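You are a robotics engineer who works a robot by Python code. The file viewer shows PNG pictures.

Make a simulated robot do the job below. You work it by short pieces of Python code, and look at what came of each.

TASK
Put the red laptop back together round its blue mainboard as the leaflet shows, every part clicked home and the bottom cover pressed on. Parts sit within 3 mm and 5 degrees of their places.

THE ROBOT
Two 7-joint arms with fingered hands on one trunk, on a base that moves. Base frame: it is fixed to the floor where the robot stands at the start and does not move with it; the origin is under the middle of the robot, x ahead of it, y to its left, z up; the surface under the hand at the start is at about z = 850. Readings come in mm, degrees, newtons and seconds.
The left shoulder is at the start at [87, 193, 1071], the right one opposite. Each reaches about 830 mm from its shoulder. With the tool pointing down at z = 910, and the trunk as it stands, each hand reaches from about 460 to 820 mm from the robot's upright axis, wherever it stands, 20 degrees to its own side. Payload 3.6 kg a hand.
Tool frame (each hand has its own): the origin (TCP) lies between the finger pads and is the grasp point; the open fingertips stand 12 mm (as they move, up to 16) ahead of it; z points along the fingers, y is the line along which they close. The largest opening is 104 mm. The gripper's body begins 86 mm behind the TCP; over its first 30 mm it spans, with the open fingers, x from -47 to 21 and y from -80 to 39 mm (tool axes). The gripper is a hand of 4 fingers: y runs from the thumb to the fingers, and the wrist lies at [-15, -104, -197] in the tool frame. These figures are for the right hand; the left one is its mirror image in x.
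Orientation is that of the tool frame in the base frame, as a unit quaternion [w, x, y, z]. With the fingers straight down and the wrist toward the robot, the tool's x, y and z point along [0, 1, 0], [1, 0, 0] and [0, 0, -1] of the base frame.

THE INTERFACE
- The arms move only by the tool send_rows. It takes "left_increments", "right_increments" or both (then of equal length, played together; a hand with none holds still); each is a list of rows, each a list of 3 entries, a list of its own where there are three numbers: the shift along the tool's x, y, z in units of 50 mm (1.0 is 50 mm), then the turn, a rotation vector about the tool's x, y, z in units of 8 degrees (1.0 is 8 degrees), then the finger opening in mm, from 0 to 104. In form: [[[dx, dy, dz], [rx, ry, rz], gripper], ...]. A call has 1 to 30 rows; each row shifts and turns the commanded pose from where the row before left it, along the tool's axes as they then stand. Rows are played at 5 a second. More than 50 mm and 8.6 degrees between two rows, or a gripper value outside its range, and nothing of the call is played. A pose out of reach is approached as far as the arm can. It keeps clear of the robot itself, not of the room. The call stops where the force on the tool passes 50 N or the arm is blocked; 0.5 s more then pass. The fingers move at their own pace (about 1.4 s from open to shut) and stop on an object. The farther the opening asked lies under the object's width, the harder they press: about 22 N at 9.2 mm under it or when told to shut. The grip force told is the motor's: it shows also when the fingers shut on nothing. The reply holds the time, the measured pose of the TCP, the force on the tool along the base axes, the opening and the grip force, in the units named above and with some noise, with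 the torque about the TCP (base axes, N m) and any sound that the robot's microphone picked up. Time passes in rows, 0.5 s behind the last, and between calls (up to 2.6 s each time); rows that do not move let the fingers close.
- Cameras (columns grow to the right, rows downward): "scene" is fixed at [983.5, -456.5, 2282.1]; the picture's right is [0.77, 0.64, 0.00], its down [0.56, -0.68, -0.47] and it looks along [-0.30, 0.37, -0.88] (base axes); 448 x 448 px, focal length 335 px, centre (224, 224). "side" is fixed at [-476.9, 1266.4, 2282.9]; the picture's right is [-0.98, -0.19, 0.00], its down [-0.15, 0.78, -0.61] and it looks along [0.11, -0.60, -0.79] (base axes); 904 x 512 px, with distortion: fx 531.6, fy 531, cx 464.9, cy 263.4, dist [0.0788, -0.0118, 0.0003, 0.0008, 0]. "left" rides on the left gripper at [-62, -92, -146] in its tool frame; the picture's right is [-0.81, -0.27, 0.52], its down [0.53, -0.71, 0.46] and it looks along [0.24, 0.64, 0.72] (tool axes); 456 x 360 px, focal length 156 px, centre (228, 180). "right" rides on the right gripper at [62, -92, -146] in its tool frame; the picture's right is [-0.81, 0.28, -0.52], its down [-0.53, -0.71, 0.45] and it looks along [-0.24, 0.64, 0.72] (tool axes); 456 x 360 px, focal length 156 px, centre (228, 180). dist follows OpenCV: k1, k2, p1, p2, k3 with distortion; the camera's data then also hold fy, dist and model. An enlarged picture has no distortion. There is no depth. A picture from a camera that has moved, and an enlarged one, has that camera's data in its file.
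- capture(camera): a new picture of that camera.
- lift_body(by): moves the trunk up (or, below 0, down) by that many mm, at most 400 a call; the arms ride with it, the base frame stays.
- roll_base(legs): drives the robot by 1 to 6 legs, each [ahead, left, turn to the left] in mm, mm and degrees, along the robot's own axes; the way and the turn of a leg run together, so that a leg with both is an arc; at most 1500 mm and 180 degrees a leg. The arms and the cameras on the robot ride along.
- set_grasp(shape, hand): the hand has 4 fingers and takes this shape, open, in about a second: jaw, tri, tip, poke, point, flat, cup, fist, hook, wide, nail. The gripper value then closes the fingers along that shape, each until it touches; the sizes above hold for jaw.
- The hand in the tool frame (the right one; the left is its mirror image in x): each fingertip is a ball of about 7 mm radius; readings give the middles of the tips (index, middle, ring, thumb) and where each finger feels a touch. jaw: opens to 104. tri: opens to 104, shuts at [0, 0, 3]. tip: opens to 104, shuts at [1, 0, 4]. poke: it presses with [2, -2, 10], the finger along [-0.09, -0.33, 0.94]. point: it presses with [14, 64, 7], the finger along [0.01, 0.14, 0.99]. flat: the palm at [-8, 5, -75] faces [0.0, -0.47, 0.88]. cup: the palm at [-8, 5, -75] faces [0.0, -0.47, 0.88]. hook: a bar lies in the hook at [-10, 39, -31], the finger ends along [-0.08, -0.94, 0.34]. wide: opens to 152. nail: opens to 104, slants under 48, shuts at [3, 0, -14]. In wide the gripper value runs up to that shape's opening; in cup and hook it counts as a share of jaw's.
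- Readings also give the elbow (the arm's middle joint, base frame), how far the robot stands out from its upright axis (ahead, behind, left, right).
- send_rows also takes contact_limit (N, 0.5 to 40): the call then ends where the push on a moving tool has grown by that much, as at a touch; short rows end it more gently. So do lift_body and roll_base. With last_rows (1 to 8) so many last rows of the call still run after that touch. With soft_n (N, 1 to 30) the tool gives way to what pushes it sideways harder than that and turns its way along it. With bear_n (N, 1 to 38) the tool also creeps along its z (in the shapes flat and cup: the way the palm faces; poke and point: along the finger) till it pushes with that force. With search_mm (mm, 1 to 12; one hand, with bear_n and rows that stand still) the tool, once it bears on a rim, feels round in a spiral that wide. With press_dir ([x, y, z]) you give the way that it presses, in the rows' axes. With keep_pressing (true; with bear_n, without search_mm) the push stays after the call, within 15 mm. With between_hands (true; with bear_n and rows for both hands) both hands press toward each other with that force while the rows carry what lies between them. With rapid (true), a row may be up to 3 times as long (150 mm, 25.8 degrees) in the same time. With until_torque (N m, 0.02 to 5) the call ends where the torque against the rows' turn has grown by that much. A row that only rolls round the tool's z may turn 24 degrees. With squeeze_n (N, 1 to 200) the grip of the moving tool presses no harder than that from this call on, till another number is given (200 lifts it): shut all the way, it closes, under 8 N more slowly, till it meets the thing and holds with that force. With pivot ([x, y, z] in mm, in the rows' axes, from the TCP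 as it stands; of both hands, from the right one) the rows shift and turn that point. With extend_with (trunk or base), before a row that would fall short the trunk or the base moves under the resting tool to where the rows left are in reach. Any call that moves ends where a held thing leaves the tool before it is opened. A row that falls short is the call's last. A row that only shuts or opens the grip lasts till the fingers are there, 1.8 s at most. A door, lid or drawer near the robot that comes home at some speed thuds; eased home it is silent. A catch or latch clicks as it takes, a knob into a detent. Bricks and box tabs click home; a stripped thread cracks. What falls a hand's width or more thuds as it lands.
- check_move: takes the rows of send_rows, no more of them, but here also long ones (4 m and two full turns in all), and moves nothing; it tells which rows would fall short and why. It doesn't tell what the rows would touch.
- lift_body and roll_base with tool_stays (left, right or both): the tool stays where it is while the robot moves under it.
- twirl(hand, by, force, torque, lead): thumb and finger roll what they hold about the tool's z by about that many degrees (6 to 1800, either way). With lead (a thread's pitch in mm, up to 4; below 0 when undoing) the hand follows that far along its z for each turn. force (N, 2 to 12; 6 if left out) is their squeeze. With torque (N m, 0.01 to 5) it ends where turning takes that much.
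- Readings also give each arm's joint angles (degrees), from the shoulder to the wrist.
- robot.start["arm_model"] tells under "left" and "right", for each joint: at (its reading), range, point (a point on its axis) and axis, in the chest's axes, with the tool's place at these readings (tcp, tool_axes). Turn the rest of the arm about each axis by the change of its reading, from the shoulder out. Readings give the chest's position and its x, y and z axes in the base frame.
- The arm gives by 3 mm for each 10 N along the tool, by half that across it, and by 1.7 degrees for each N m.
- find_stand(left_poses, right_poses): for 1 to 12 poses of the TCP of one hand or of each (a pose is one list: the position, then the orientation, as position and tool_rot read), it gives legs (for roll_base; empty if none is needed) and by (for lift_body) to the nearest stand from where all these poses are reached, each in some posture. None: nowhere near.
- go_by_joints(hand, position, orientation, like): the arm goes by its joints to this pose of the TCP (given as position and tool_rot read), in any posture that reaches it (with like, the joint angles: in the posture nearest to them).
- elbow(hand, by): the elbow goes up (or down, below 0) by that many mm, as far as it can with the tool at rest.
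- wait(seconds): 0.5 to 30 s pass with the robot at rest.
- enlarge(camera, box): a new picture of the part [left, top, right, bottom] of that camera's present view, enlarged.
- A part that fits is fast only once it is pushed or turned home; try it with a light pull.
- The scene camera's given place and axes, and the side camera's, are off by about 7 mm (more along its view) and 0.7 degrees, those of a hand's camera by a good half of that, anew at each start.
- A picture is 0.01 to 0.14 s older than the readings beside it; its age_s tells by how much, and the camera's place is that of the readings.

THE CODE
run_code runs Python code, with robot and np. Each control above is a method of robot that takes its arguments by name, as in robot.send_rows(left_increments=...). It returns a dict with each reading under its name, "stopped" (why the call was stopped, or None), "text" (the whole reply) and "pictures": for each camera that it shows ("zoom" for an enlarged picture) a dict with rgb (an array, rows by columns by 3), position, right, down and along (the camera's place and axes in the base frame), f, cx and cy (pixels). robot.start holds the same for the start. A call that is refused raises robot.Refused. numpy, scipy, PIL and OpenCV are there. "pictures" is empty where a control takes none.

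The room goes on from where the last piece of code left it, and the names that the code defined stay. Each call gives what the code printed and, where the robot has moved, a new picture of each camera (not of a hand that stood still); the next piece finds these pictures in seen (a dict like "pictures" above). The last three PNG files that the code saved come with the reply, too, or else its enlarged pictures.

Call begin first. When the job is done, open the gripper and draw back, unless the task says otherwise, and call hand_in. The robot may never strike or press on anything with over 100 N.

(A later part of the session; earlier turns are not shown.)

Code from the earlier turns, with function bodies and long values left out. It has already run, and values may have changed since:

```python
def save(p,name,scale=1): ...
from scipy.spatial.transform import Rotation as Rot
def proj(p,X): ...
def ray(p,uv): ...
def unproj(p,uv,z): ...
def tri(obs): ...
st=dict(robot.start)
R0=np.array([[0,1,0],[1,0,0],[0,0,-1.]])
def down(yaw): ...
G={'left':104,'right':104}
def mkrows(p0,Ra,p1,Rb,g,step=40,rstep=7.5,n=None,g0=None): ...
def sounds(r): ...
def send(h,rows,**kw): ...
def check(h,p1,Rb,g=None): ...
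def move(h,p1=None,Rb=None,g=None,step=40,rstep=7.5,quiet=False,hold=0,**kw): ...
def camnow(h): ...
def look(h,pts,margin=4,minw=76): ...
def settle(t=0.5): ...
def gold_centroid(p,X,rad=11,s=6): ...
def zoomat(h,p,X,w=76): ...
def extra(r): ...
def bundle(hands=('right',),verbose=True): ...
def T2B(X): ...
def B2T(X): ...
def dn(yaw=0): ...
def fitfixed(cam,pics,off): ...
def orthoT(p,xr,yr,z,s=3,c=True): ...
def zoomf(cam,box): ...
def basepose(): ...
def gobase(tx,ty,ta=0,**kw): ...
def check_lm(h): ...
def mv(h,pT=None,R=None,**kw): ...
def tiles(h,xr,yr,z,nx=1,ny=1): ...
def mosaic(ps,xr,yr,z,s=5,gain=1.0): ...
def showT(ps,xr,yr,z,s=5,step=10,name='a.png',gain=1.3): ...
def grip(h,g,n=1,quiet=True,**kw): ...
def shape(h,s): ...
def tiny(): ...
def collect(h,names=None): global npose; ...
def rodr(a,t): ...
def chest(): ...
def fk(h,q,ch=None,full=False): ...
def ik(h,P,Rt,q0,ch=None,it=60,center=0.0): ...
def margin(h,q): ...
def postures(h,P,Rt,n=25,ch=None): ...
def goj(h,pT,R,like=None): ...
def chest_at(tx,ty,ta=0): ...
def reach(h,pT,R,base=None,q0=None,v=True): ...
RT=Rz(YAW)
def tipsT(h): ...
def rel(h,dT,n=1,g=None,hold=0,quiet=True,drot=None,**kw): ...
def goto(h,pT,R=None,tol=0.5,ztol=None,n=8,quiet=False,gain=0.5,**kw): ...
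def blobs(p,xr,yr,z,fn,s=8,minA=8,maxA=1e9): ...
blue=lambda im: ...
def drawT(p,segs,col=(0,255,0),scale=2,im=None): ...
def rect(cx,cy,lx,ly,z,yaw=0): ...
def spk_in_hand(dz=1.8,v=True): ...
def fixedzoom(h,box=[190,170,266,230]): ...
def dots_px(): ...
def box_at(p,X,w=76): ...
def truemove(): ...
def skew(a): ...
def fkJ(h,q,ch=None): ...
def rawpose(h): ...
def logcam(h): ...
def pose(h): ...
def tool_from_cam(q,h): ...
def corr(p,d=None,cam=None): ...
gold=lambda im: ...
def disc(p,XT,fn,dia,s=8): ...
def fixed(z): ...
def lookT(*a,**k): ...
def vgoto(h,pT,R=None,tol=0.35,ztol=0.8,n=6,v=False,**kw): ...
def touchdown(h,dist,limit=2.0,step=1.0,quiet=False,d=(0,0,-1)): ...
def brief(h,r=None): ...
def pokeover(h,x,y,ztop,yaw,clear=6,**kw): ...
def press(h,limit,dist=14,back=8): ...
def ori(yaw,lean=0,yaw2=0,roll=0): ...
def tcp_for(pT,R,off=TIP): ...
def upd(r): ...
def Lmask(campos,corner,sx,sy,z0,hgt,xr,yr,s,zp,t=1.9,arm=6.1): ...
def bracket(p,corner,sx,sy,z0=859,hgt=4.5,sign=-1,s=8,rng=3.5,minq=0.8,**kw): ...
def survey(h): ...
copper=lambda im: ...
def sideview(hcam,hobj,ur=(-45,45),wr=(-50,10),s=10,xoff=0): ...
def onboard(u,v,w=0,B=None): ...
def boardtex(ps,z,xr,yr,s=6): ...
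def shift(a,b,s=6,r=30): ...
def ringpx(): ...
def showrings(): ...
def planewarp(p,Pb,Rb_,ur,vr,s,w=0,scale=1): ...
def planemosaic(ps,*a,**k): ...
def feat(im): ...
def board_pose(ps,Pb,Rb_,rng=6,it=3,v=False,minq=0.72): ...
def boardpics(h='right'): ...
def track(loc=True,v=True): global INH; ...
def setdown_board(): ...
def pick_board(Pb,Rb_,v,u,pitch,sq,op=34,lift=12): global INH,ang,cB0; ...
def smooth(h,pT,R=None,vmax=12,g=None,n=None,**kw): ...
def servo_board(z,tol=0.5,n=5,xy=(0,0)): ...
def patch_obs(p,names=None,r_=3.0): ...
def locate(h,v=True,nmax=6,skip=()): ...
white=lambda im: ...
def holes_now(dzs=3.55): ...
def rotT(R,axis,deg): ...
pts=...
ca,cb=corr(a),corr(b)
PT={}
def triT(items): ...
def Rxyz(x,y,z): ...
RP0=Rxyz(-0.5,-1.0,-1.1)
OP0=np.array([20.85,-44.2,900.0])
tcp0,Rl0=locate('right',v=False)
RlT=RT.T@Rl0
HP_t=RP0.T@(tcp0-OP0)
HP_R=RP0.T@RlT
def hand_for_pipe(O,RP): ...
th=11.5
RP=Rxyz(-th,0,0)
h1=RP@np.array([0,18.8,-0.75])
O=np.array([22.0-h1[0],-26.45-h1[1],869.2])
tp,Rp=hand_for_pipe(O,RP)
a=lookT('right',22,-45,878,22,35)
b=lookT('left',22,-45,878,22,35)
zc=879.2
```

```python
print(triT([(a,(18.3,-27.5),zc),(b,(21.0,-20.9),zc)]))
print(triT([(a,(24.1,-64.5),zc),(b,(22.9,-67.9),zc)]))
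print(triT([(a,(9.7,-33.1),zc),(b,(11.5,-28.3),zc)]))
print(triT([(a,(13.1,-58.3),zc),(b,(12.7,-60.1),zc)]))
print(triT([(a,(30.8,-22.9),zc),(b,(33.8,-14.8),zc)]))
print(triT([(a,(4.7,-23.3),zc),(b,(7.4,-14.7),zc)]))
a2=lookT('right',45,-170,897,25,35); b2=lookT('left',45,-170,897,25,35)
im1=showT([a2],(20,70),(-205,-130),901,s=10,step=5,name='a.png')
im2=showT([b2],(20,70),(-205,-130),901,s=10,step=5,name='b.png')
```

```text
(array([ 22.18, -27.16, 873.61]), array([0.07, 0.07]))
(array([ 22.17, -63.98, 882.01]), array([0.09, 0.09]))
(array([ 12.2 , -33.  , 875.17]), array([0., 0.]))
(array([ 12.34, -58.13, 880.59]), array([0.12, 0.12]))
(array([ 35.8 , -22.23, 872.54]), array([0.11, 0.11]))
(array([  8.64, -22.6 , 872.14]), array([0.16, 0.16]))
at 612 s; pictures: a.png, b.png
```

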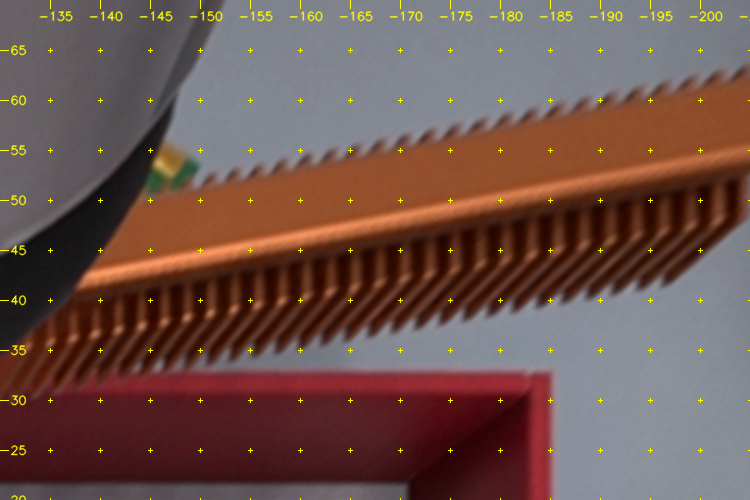

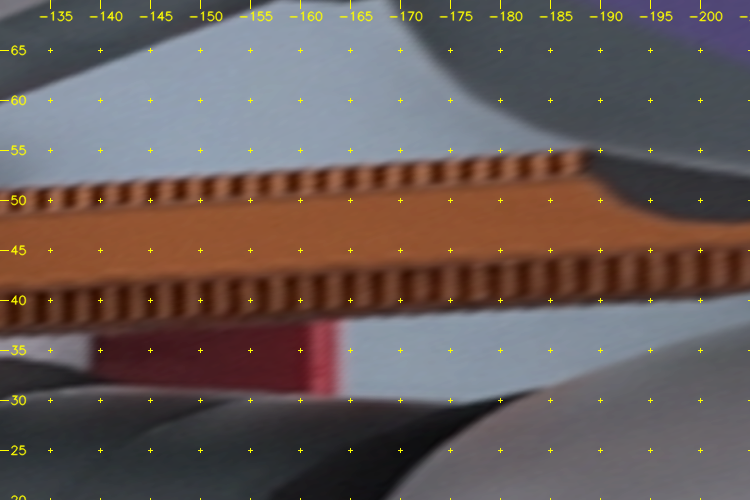

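```python
t0,Rn=locate('right',v=False)
tgt=t0+[-0.1,0.9,0]
vgoto('right',tgt,Rn,tol=0.3,ztol=1.0,v=False)
t1,R1=locate('right')
touchdown('right',4,limit=1.5)
t1,R1=locate('right')
locate('left',v=False)
a=lookT('right',22,-45,874,22,35); b=lookT('left',22,-45,874,22,35)
zc=872
im1=showT([a],(0,45),(-75,-10),zc,s=12,step=5,name='a.png')
im2=showT([b],(0,45),(-75,-10),zc,s=12,step=5,name='b.png')
print(tgt)
```

```text
vgoto it 1 marks 8 TCP [ 36.77 -99.43 894.45] err [ 0.28 -0.05 -0.02] rot [-0.05 -0.01 -0.03] F [-0.2, 0.3, -0.9]
 loc 5 bafl drfr HUB rms 0.33 TCP [ 36.77 -99.43 894.45] ypr [ 23.31   5.76 -18.39] est [ 37.1 -99.7 894. ]
R T [  35.9 -100.2  890.1] ypr [ 23.2   5.9 -18.4] F [-0.8  0.2 -0.3] op 0.0 gf 6.0  ['right turn: [100.0, -130.0]']
 loc 4 bafl drfr HUB rms 0.32 TCP [ 36.02 -99.77 890.6 ] ypr [ 23.31   5.84 -18.35] est [  35.9 -100.2  890.1]
[ 37.05 -99.48 894.43]
at 614 s; pictures: scene, right, side, a.png, b.png
```

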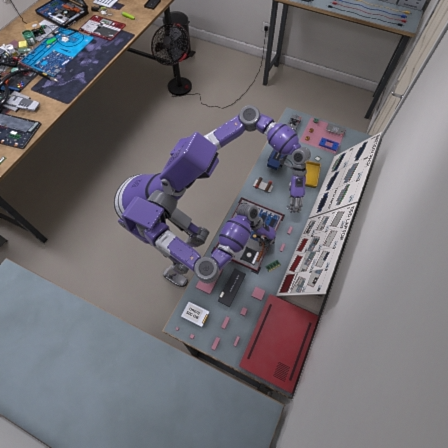

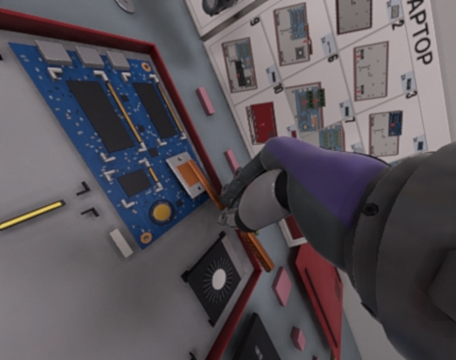

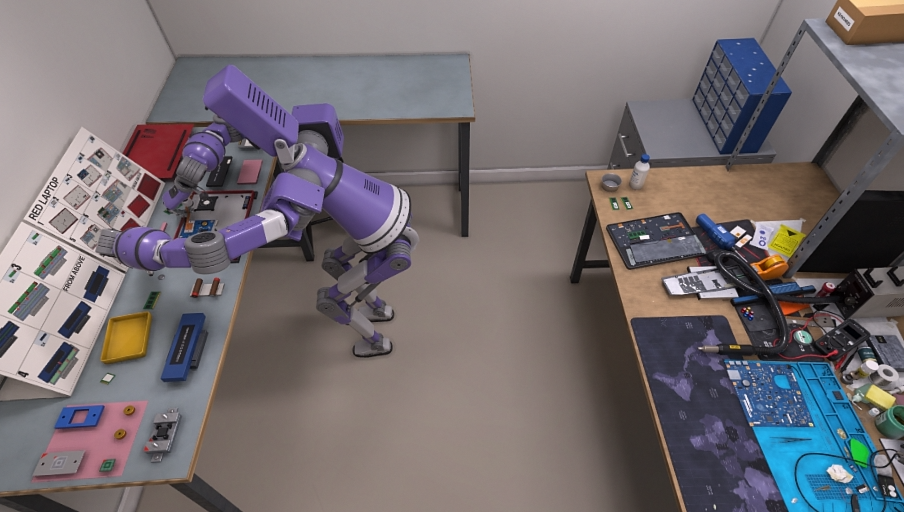

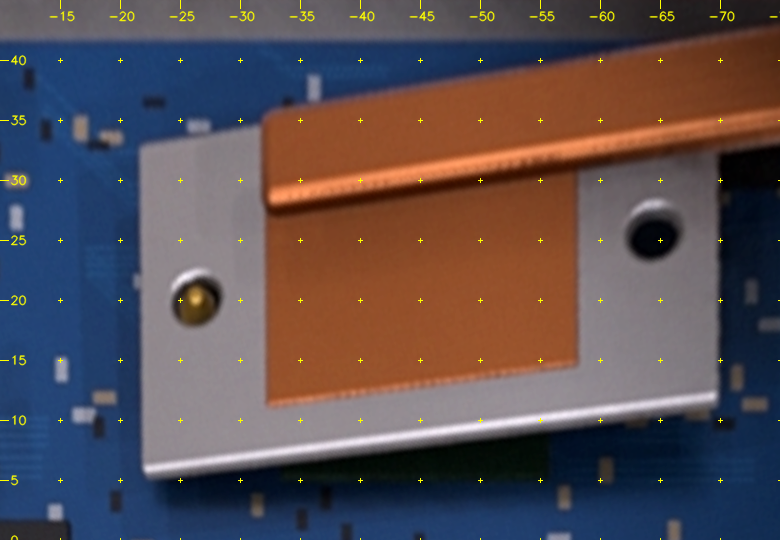

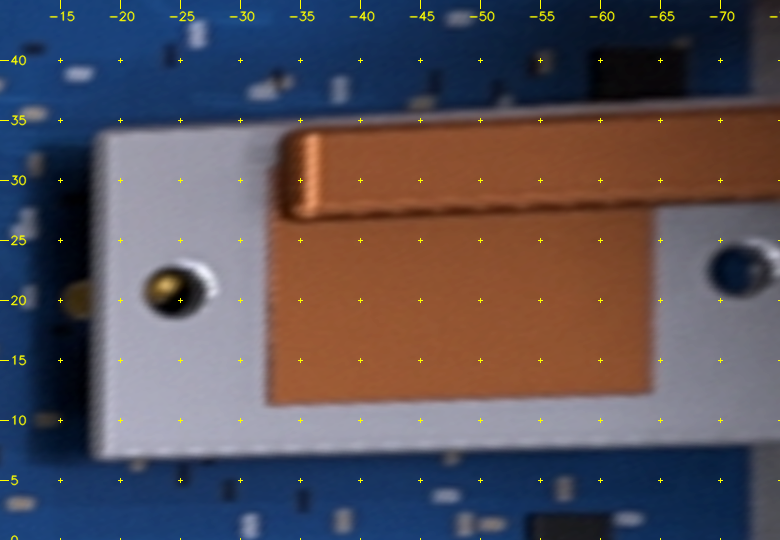

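```python
vgoto('right',tgt+[0,0,-6.5],Rn,tol=0.3,ztol=1.0,v=False,contact_limit=2.0)
t1,R1=locate('right')
touchdown('right',3,limit=1.5)
t1,R1=locate('right')
locate('left',v=False)
a=lookT('right',22,-45,870,22,35); b=lookT('left',22,-45,870,22,35)
zc=870
im1=showT([a],(0,45),(-75,-10),zc,s=12,step=5,name='a.png')
im2=showT([b],(0,45),(-75,-10),zc,s=12,step=5,name='b.png')
print(tipsT('right'))
```

```text
vgoto it 1 marks 8 TCP [ 37.21 -99.4  887.8 ] err [-0.16 -0.09  0.14] rot [-0.03 -0.06  0.02] F [0.1, 0.9, -0.3]
 loc 5 bafl drfr HUB rms 0.32 TCP [ 37.21 -99.4  887.79] ypr [ 23.27   5.81 -18.39] est [  37.5 -100.3  888.5]
R T [ 37.  -99.3 884.1] ypr [ 23.3   5.8 -18.4] F [ 0.1 -0.3 -0.4] op 0.0 gf 5.7  ['right turn: [100.0, -130.0]']
 loc 5 bafl drfr HUB rms 0.38 TCP [ 37.23 -99.32 884.14] ypr [ 23.3    5.88 -18.36] est [ 37.  -99.3 884.1]
[[  40.87  -90.27  875.83]
 [  48.99 -103.82  881.8 ]
 [  41.07 -101.41  953.42]
 [  27.99 -104.79  881.  ]]
at 615 s; pictures: scene, right, side, a.png, b.png
```

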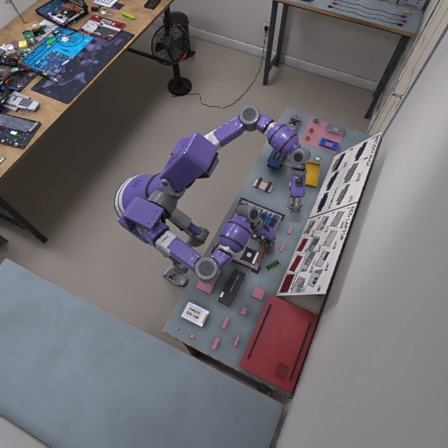

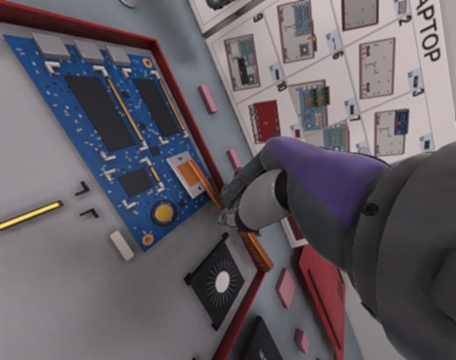

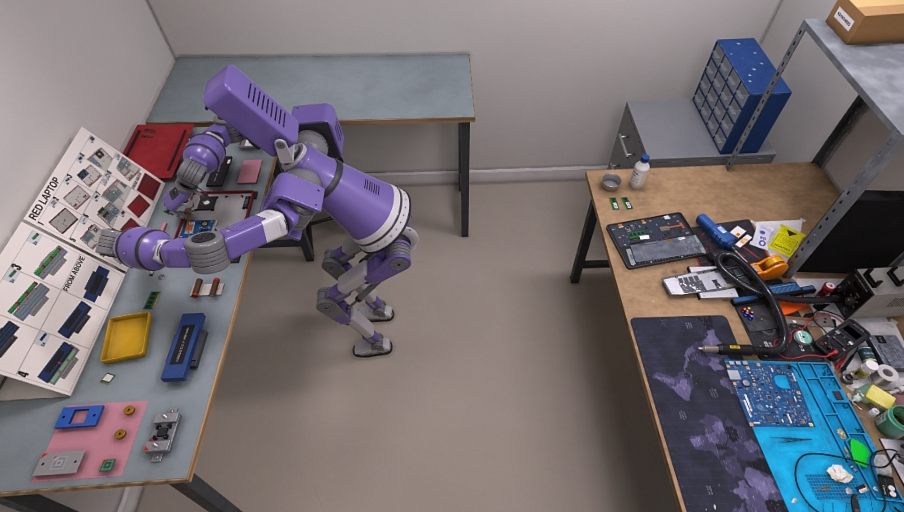

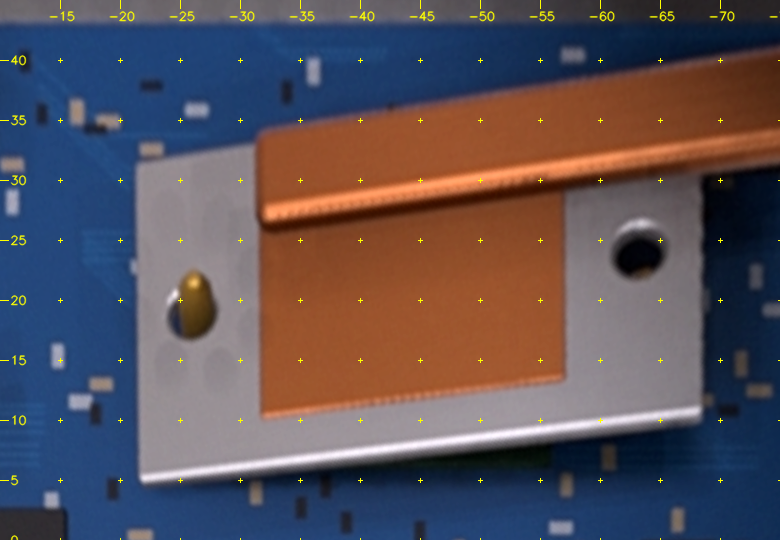

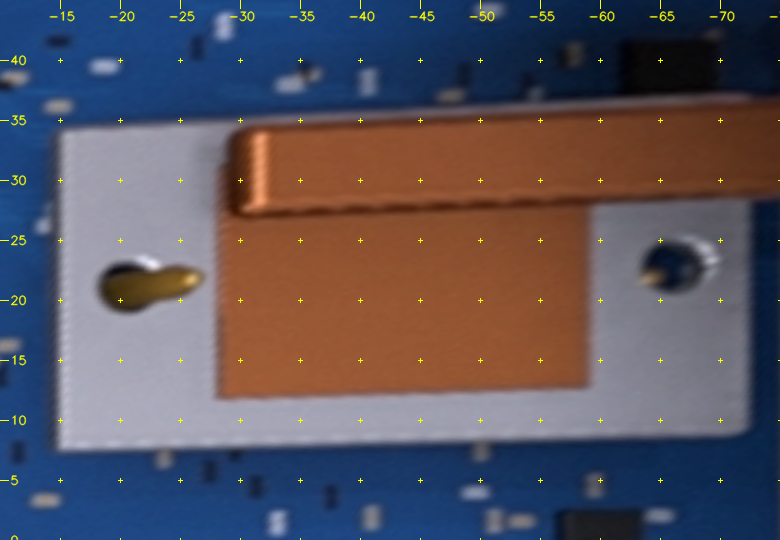

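```python
rel('right',(-0.3,-0.5,-1.5),n=2,quiet=False,contact_limit=3)
print(locate('right')[0])
for g in (4,7,10):
    r=send('right',[[[0,0,0],[0,0,0],g]]*2); G['right']=g
    brief('right',r); print(r['text'][-300:] if 'heard' in r['text'] else '')
    pl=robot.capture(camera='left')['pictures']['left']
a=lookT('right',30,-110,870,35,100); b=lookT('left',30,-110,870,35,100)
save(a,'r.png',2); save(b,'l.png',2)
print(tipsT('right'))
```

```text
R T [ 37.2 -99.6 882.8] ypr [ 23.2   5.8 -18.4] F [ 0.3 -1.7 -0.3] op 0.0 gf 5.7  ['right turn: [100.0, -130.0]']
 loc 5 bafl drfr HUB rms 0.39 TCP [ 37.21 -99.46 883.17] ypr [ 23.29   5.73 -18.44] est [ 37.2 -99.6 882.8]
[ 37.21 -99.46 883.17]
R T [ 37.1 -99.5 882.8] ypr [ 23.2   5.8 -18.4] F [0.4 0.3 0.2] op 3.7 gf 0.1  ['right turn: [100.0, -130.0]']

R T [ 37.1 -99.5 882.8] ypr [ 23.2   5.8 -18.4] F [0.6 0.2 0.4] op 7.6 gf 0.0  ['right turn: [100.0, -130.0]']

R T [ 37.1 -99.5 882.8] ypr [ 23.2   5.8 -18.4] F [ 0.1 -0.  -0.1] op 9.9 gf 0.1  ['right turn: [100.0, -130.0]']

[[  45.2   -88.62  875.23]
 [  52.17 -104.05  880.44]
 [  38.6  -105.64  943.4 ]
 [  25.57 -105.12  881.06]]
at 618 s; pictures: scene, right, side, r.png, l.png
```

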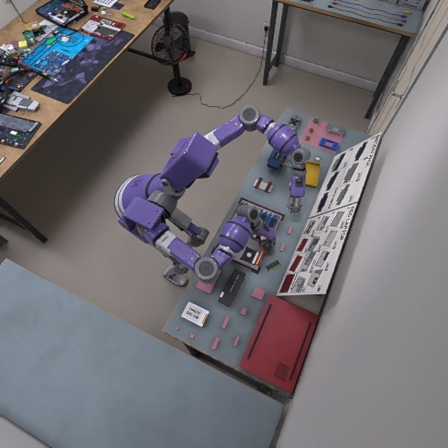

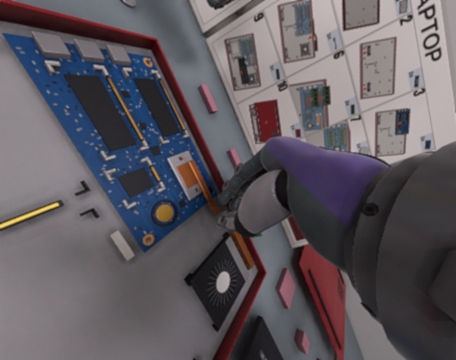

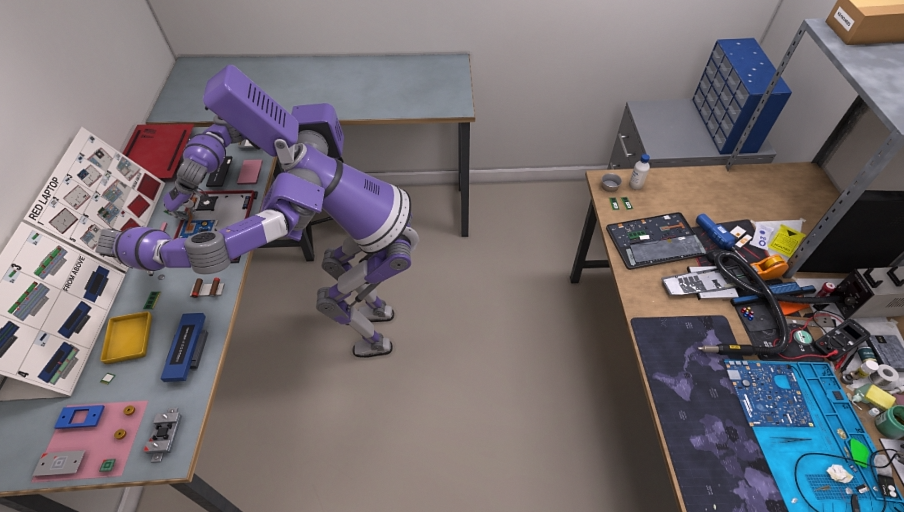

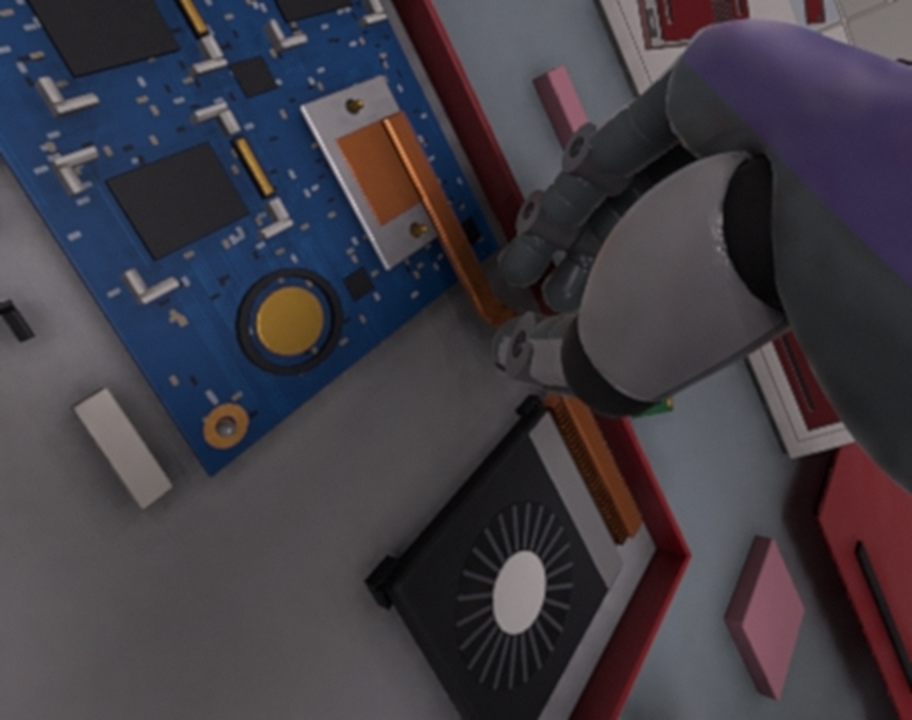

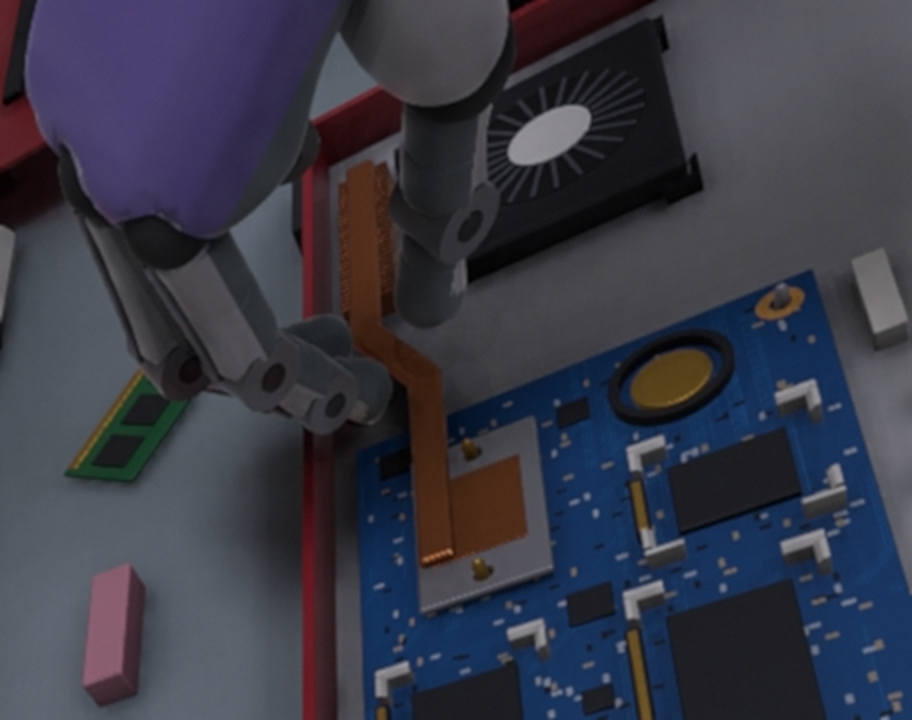

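```python
h='right'
rel(h,(-2,0,25),n=4)
mv(h,(10,-70,960),dn(10),rstep=5,step=15)
shape(h,'poke'); G[h]=0
grip(h,0,2)
pokeover(h,19,-45,867.5,10)
print(tipsT(h))
press(h,15,12)
locate('left',v=False)
b=lookT('left',30,-110,870,35,100)
save(b,'l.png',2)
```

```text
R T [ 10.9 -70.2 960.1] ypr [9.7 0.  0. ] F [-0.1 -0.4 -0.5] op 9.9 gf 0.1  ['right turn: [130.0, -160.0]']
[[ 17.98 -44.08 880.72]
 [ 17.45 -56.31 930.76]
 [ 16.43 -73.33 938.8 ]
 [ 14.03 -42.31 924.81]]
R T [ 20.4 -47.5 877.2] ypr [10.1 -0.5  0.2] F [-0.3  1.9 12. ] op 0.0 gf 0.1  ['right turn: [120.0, -160.0]', 'heard: snap']
at 630 s; pictures: scene, right, side, l.png
```

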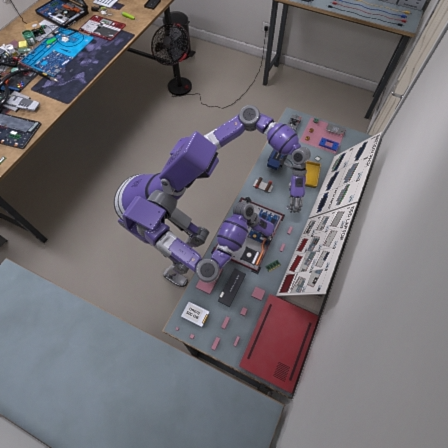

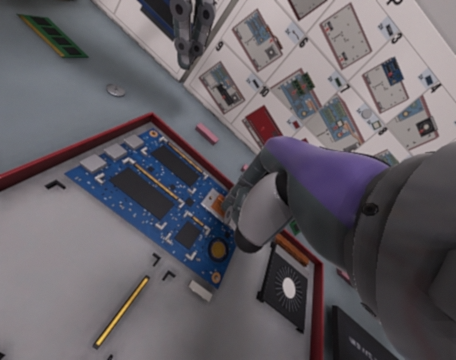

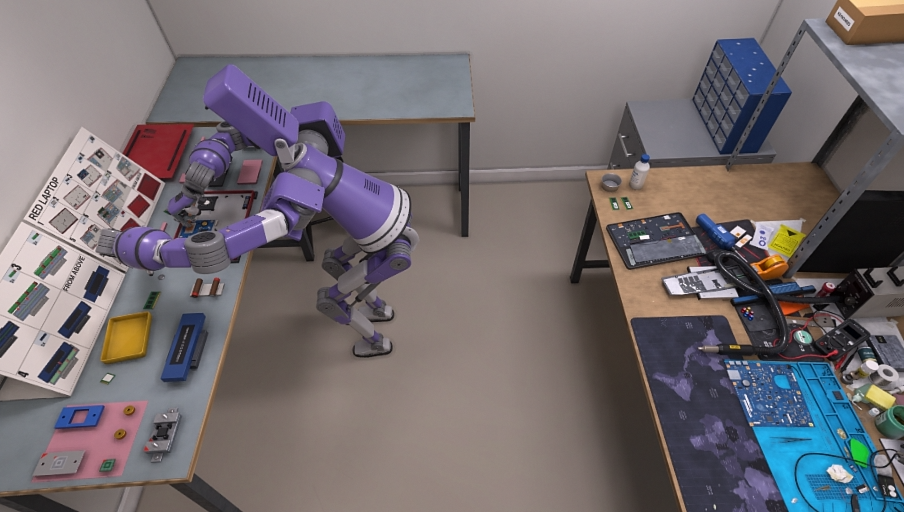

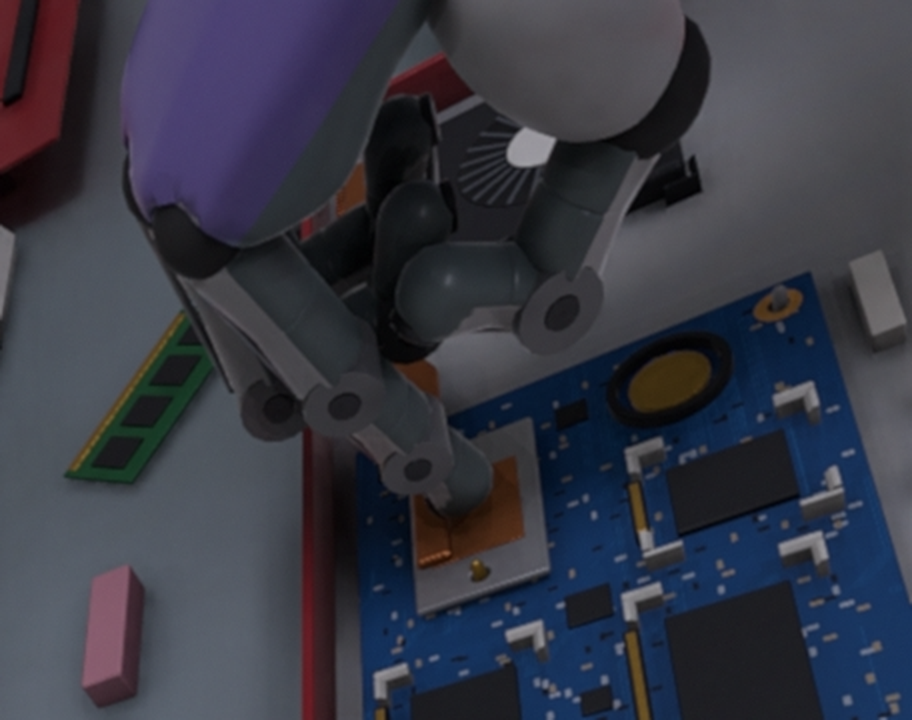

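```python
h='right'
rel(h,(0,0,40),n=3)
mv(h,(90,-200,960),dn(-10),step=25)
shape(h,'nail'); G[h]=40; grip(h,40,2)
mv(h,(110,-215,930),dn(-20),step=20)
locate('right')
a=lookT('right',120,-170,852,45,45)
im1=showT([a],(75,165),(-215,-125),852,s=9,step=10,name='a.png')
locate('left')
b=lookT('left',55,255,852,45,45)
im2=showT([b],(15,105),(210,300),852,s=9,step=10,name='b.png')
b2=lookT('left',0,30,865,60,60)
im3=showT([b2],(-50,65),(-50,95),866,s=6,step=10,name='c.png')
```

```text
R T [  89.9 -200.3  961. ] ypr [-9.9  0.1  0.1] F [-0.  -0.1  0.9] op 0.0 gf 0.1  ['right turn: [110.0, -140.0]']
R T [ 110.8 -216.9  929.6] ypr [-20.1   0.1   0.2] F [-0.7  0.2  0.4] op 41.1 gf 0.0  ['right turn: [100.0, -150.0]']
 loc 0 HUB rms 0.17 TCP [ 110.13 -216.28  930.62] ypr [-20.06   0.15   0.11] est [ 110.8 -216.9  929.6]
 loc 12 drfl drnl S1 rms 0.65 TCP [ 70.74 149.95 936.2 ] ypr [-65.08  -0.     0.03] est [ 71.4 150.4 936.7]
at 636 s; pictures: scene, right, side, a.png, b.png, c.png
```

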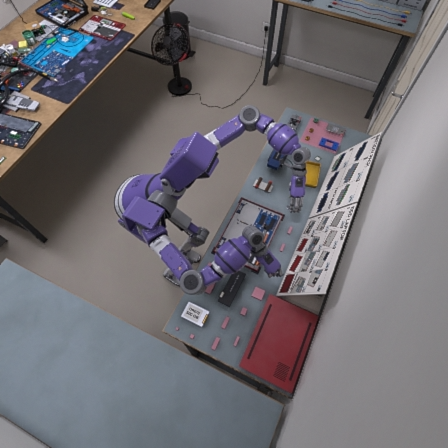

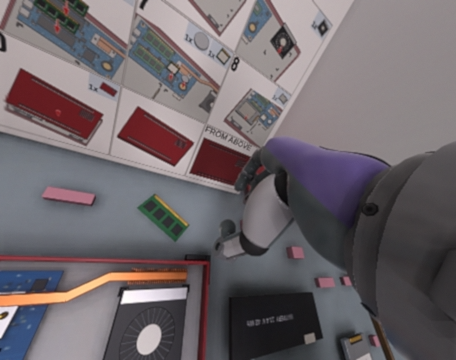

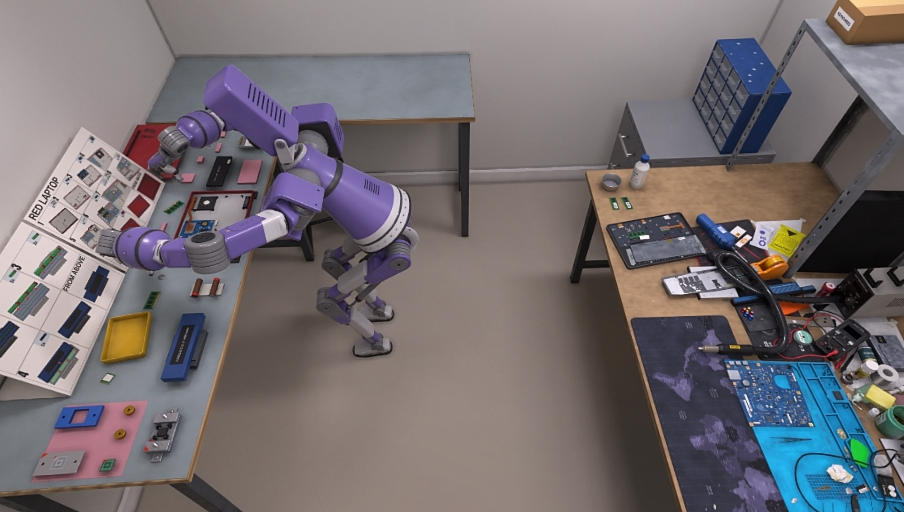

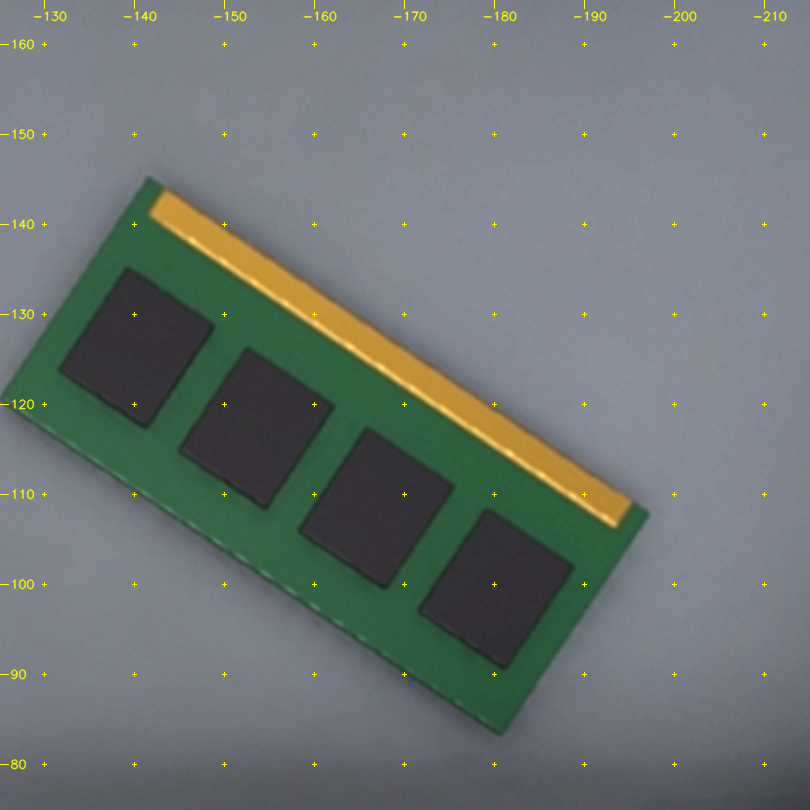

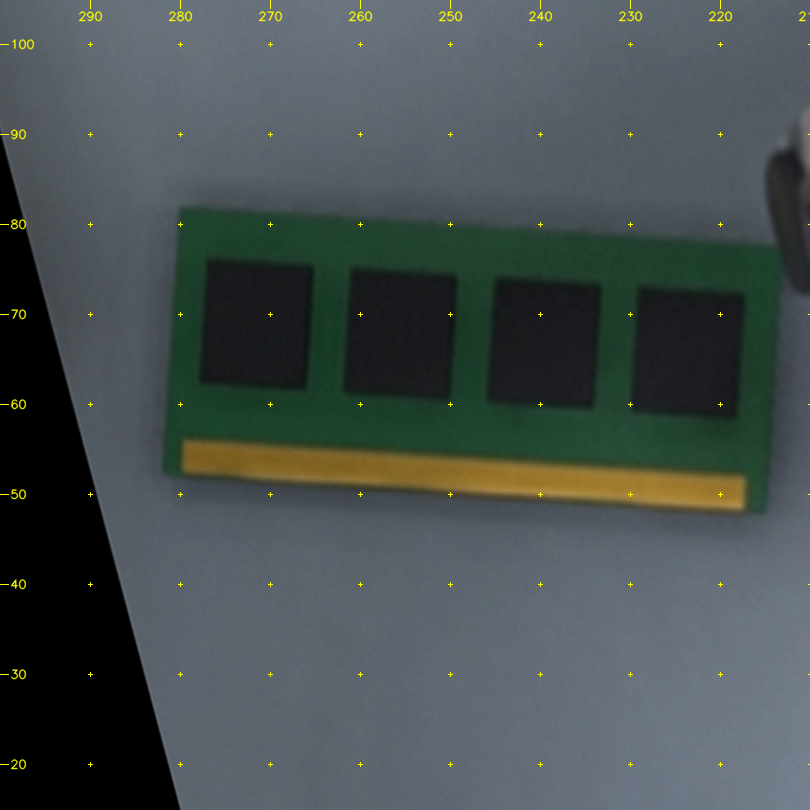

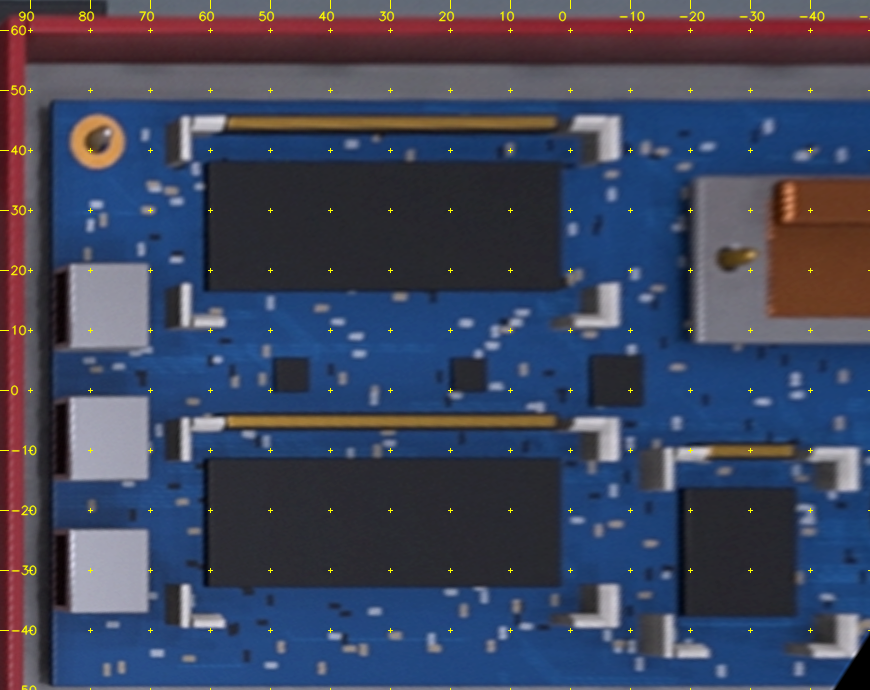

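```python
h='right'
def Rp_(yaw,pitch=0,roll=0): return RT@Rxyz(roll,pitch,yaw)@R0
print(np.allclose(Rp_(-33.8),dn(-33.8)))
NOFF=np.array([2.3,-0.7,-7.0])
R=Rp_(-33.8,-1.5)
G[h]=36; grip(h,36,2)
tp=tcp_for(np.array([114.2,-161.1,850.3]),R,NOFF); print(tp)
mv(h,tp+[0,0,40],R,step=20)
goto(h,tp+[0,0,9],R)
print(tipsT(h))
locate(h)
a=lookT('right',114,-161,852,50,50)
im1=showT([a],(65,165),(-215,-110),852,s=8,step=10,name='a.png')
b=lookT('left',114,-161,860,50,50); save(b,'l.png',2)
```

```text
True
[ 113.65 -163.5   843.32]
R T [ 113.1 -163.2  882.2] ypr [-34.   -1.5  -0. ] F [ 0.2 -0.4 -0.9] op 35.2 gf 0.1  ['right turn: [80.0, -160.0]']
it 7 R T [ 113.2 -163.6  851.8] ypr [-33.7  -1.8  -0.1] F [ 0.8 -0.6 -0.2] op 35.2 gf 0.1  ['right turn: [80.0, -160.0]']
[[ 134.5  -175.02  865.18]
 [ 103.92 -168.12  899.11]
 [  92.42 -179.19  906.43]
 [  91.9  -147.44  865.6 ]]
 loc 0 HUB rms 0.15 TCP [ 111.74 -164.45  851.65] ypr [-33.87  -1.69  -0.19] est [ 113.2 -163.6  851.8]
at 642 s; pictures: scene, right, side, a.png, l.png
```

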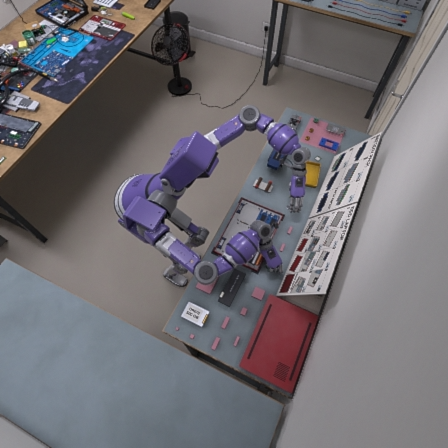

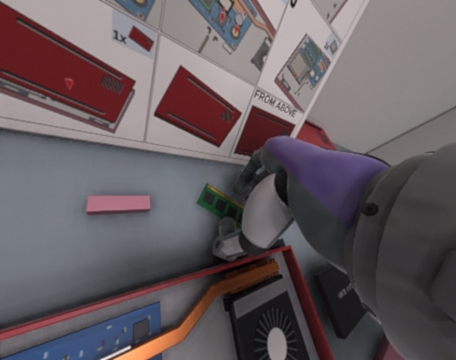

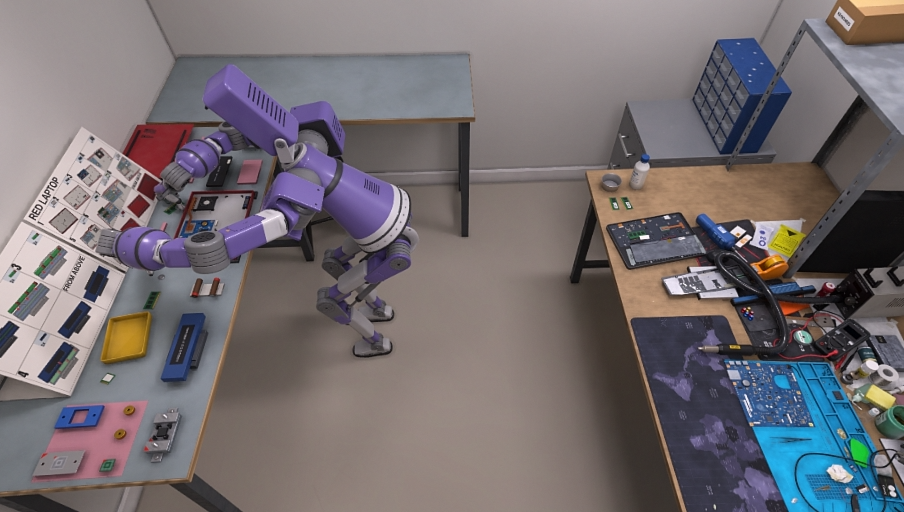

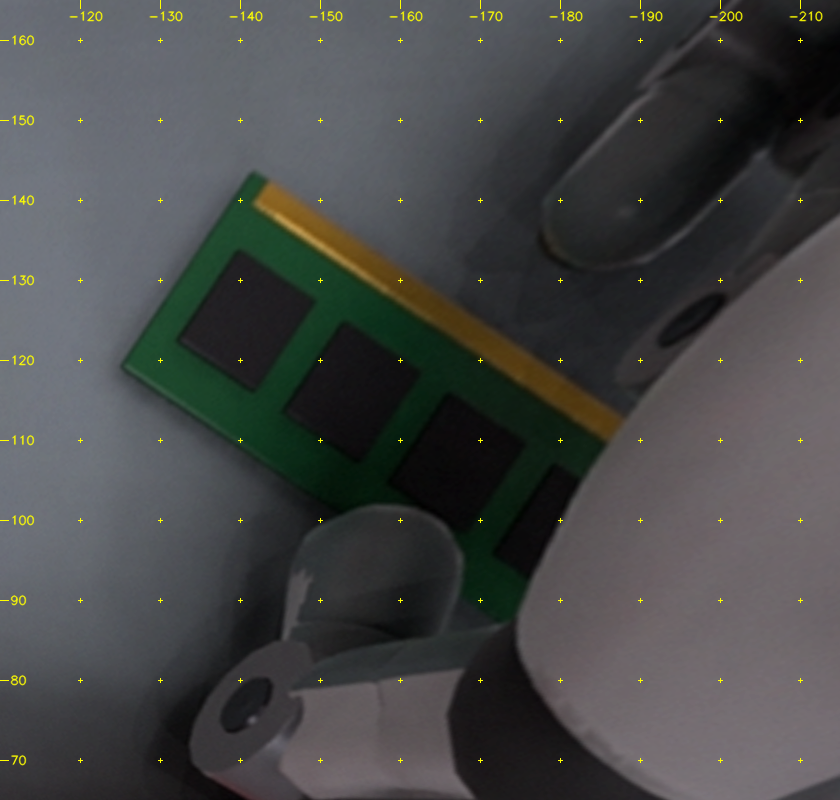

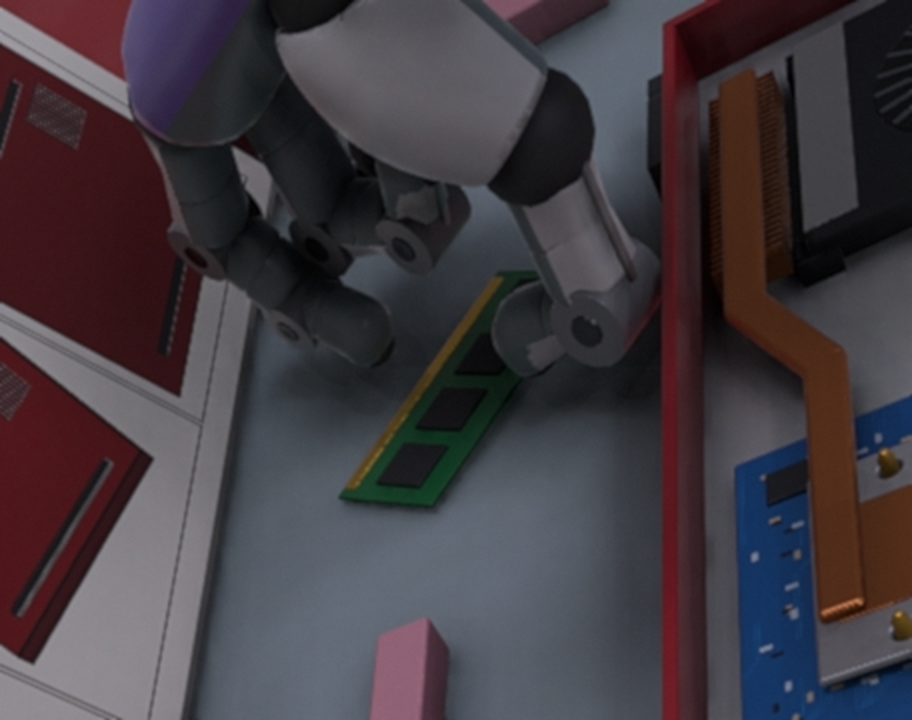

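```python
h='right'
rel(h,(0.5,0.6,-3),n=2)
touchdown(h,9,limit=2.5)
print(tipsT(h)); print(st[h]['text'] if 'text' in st[h] else st[h].keys())
b=lookT('left',114,-161,855,40,40); save(b,'l0.png',2)
r=send(h,[[[0,0,0],[0,0,0],0]]*3,squeeze_n=5,bear_n=3); G[h]=0
brief(h,r); print(r['text'])
b=lookT('left',114,-161,855,40,40); save(b,'l1.png',2)
```

```text
R T [ 113.7 -162.7  843.8] ypr [-33.7  -1.7  -0.1] F [-0.1  0.2  1.3] op 35.2 gf 0.1 STOP stopped in row 8 (right hand): the force on the tool changed by as much as was asked; the commanded  ['right turn: [80.0, -160.0]']
[[ 135.05 -174.17  857.11]
 [ 104.51 -167.27  891.07]
 [  93.01 -178.33  898.41]
 [  92.47 -146.58  857.59]]
Traceback (most recent call last):
  File "code101", line 4, in <module>
    print(tipsT(h)); print(st[h]['text'] if 'text' in st[h] else st[h].keys())
                                                      ~~^^^
KeyError: 'right'
at 645 s; pictures: scene, right, side
```

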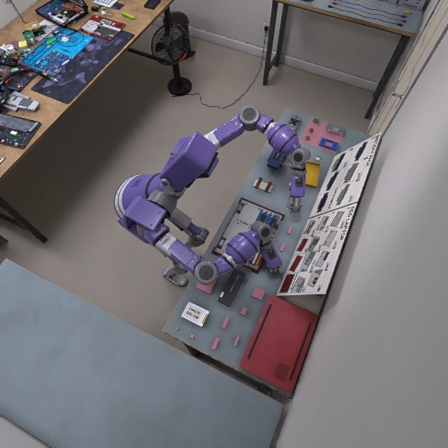

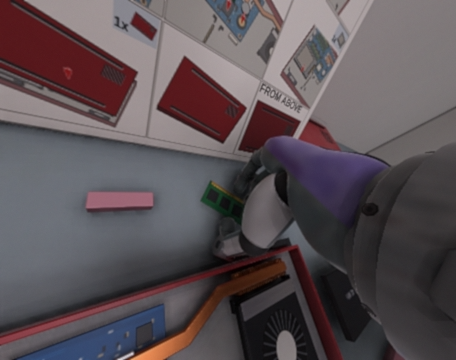

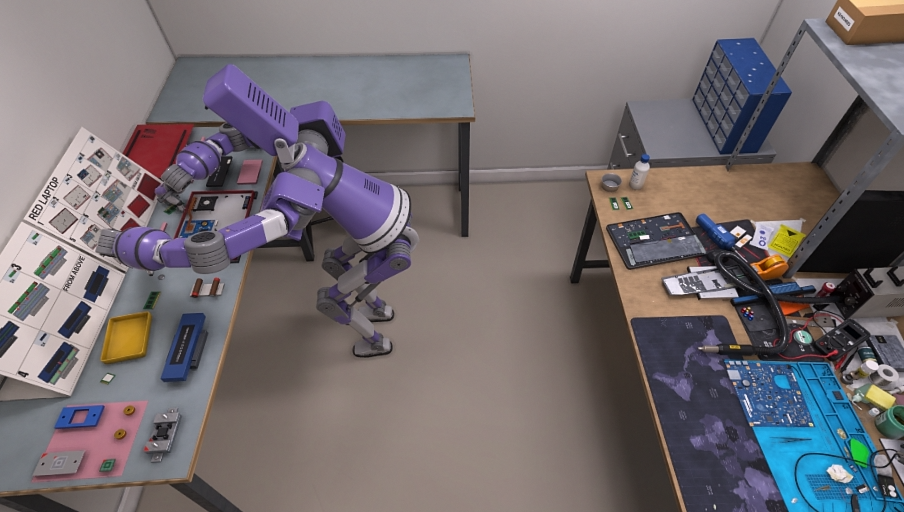

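```python
h='right'
print(st.keys())
b=lookT('left',114,-161,855,40,40); save(b,'l0.png',2)
r=send(h,[[[0,0,0],[0,0,0],0]]*3,squeeze_n=5,bear_n=3); G[h]=0
brief(h,r); print(r['text'])
b=lookT('left',114,-161,855,40,40); save(b,'l1.png',2)
```

```text
dict_keys(['stopped', 'text', 'time', 'left_position', 'left_tool_rot', 'left_ft_force', 'left_moment', 'left_opening', 'left_finger_force', 'left_shape', 'left_fingertips', 'left_joint angles', 'left_elbow', 'right_position', 'right_tool_rot', 'right_ft_force', 'right_moment', 'right_opening', 'right_finger_force', 'right_shape', 'right_fingertips', 'right_joint angles', 'right_elbow', 'trunk travel left (down, up)', 'robot x, y, heading', 'stands out', 'chest position', 'chest axes', 'pictures', 'arm_model', "right joints allow a turn about the tool's z of", 'right hand out of reach, approached as far as the arm can', "left joints allow a turn about the tool's z of", 'stopped in row 6 (right hand)', 'stopped in row 12 (right hand)', 'heard', 'stopped in row 17 (right hand)', 'stopped in row 10 (right hand)', 'stopped in row 15 (right hand)', 'stopped in row 8 (right hand)', 'stopped in row 20 (right hand)', 'stopped in row 7 (right hand)', 'stopped in row 4 (right hand)', 'stopped in row 11 (right hand)', 'stopped in row 13 (right hand)', 'stopped in row 9 (right hand)', 'right_touch'])
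R T [ 113.5 -163.   844. ] ypr [-33.7  -1.7  -0.1] F [-0.2  0.8  3.2] op 23.1 gf 4.7  ['right turn: [80.0, -160.0]']
time: 647.3
left_position: [701.9, 396.5, 937.0]
left_tool_rot: [0.0, 0.945, 0.326, -0.002]
left_ft_force: [-0.1, 0.6, 0.0]
left_mean force: [-0.02, -0.19, 0.2]
left_moment: [0.01, 0.0, 0.0]
left_opening: 103.6
left_finger_force: 0.0
left_shape: jaw
left_fingertips: [[-5.6, 57.7, 3.1], [10.9, 58.5, 3.4], [28.7, 60.0, 0.6], [-0.5, -58.9, 3.2]]
left_joint angles: [-20.1, 125.2, 47.7, 83.7, 141.7, -57.0, -56.6]
left_elbow: [362.7, 494.0, 1165.7]
right_position: [813.9, 100.4, 844.0]
right_tool_rot: [0.013, 0.822, 0.569, 0.008]
right_ft_force: [-0.4, 0.7, 3.2]
right_mean force: [-0.78, 0.38, 3.55]
right_moment: [0.0, 0.06, -0.01]
right_opening: 23.1
right_finger_force: 4.7
right_shape: nail
right_fingertips: [[3.6, 18.8, -12.7], [-8.4, -3.0, -57.4], [-25.4, -5.2, -63.0], [2.2, -20.9, -15.3]]
right_touch: [[-2.6, 13.6, -8.3], -, -, [-0.1, -16.1, -7.8]]
right_joint angles: [110.8, 17.7, -77.6, 89.9, 38.1, -104.8, 95.5]
right_elbow: [640.0, -151.8, 1003.7]
right joints allow a turn about the tool's z of: [80.0, -160.0]
trunk travel left (down, up): [-299.0, 237.0]
robot x, y, heading: [207.2, 14.2, 13.0]
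stands out: [666.0, 285.0, 508.0, 327.0]
chest position: [276.3, 28.8, 1081.4]
chest axes: [[0.8053, 0.1844, -0.5634], [-0.2232, 0.9748, 0.0], [0.5492, 0.1258, 0.8262]]
at 647 s; pictures: scene, right, side, l0.png, l1.png
```

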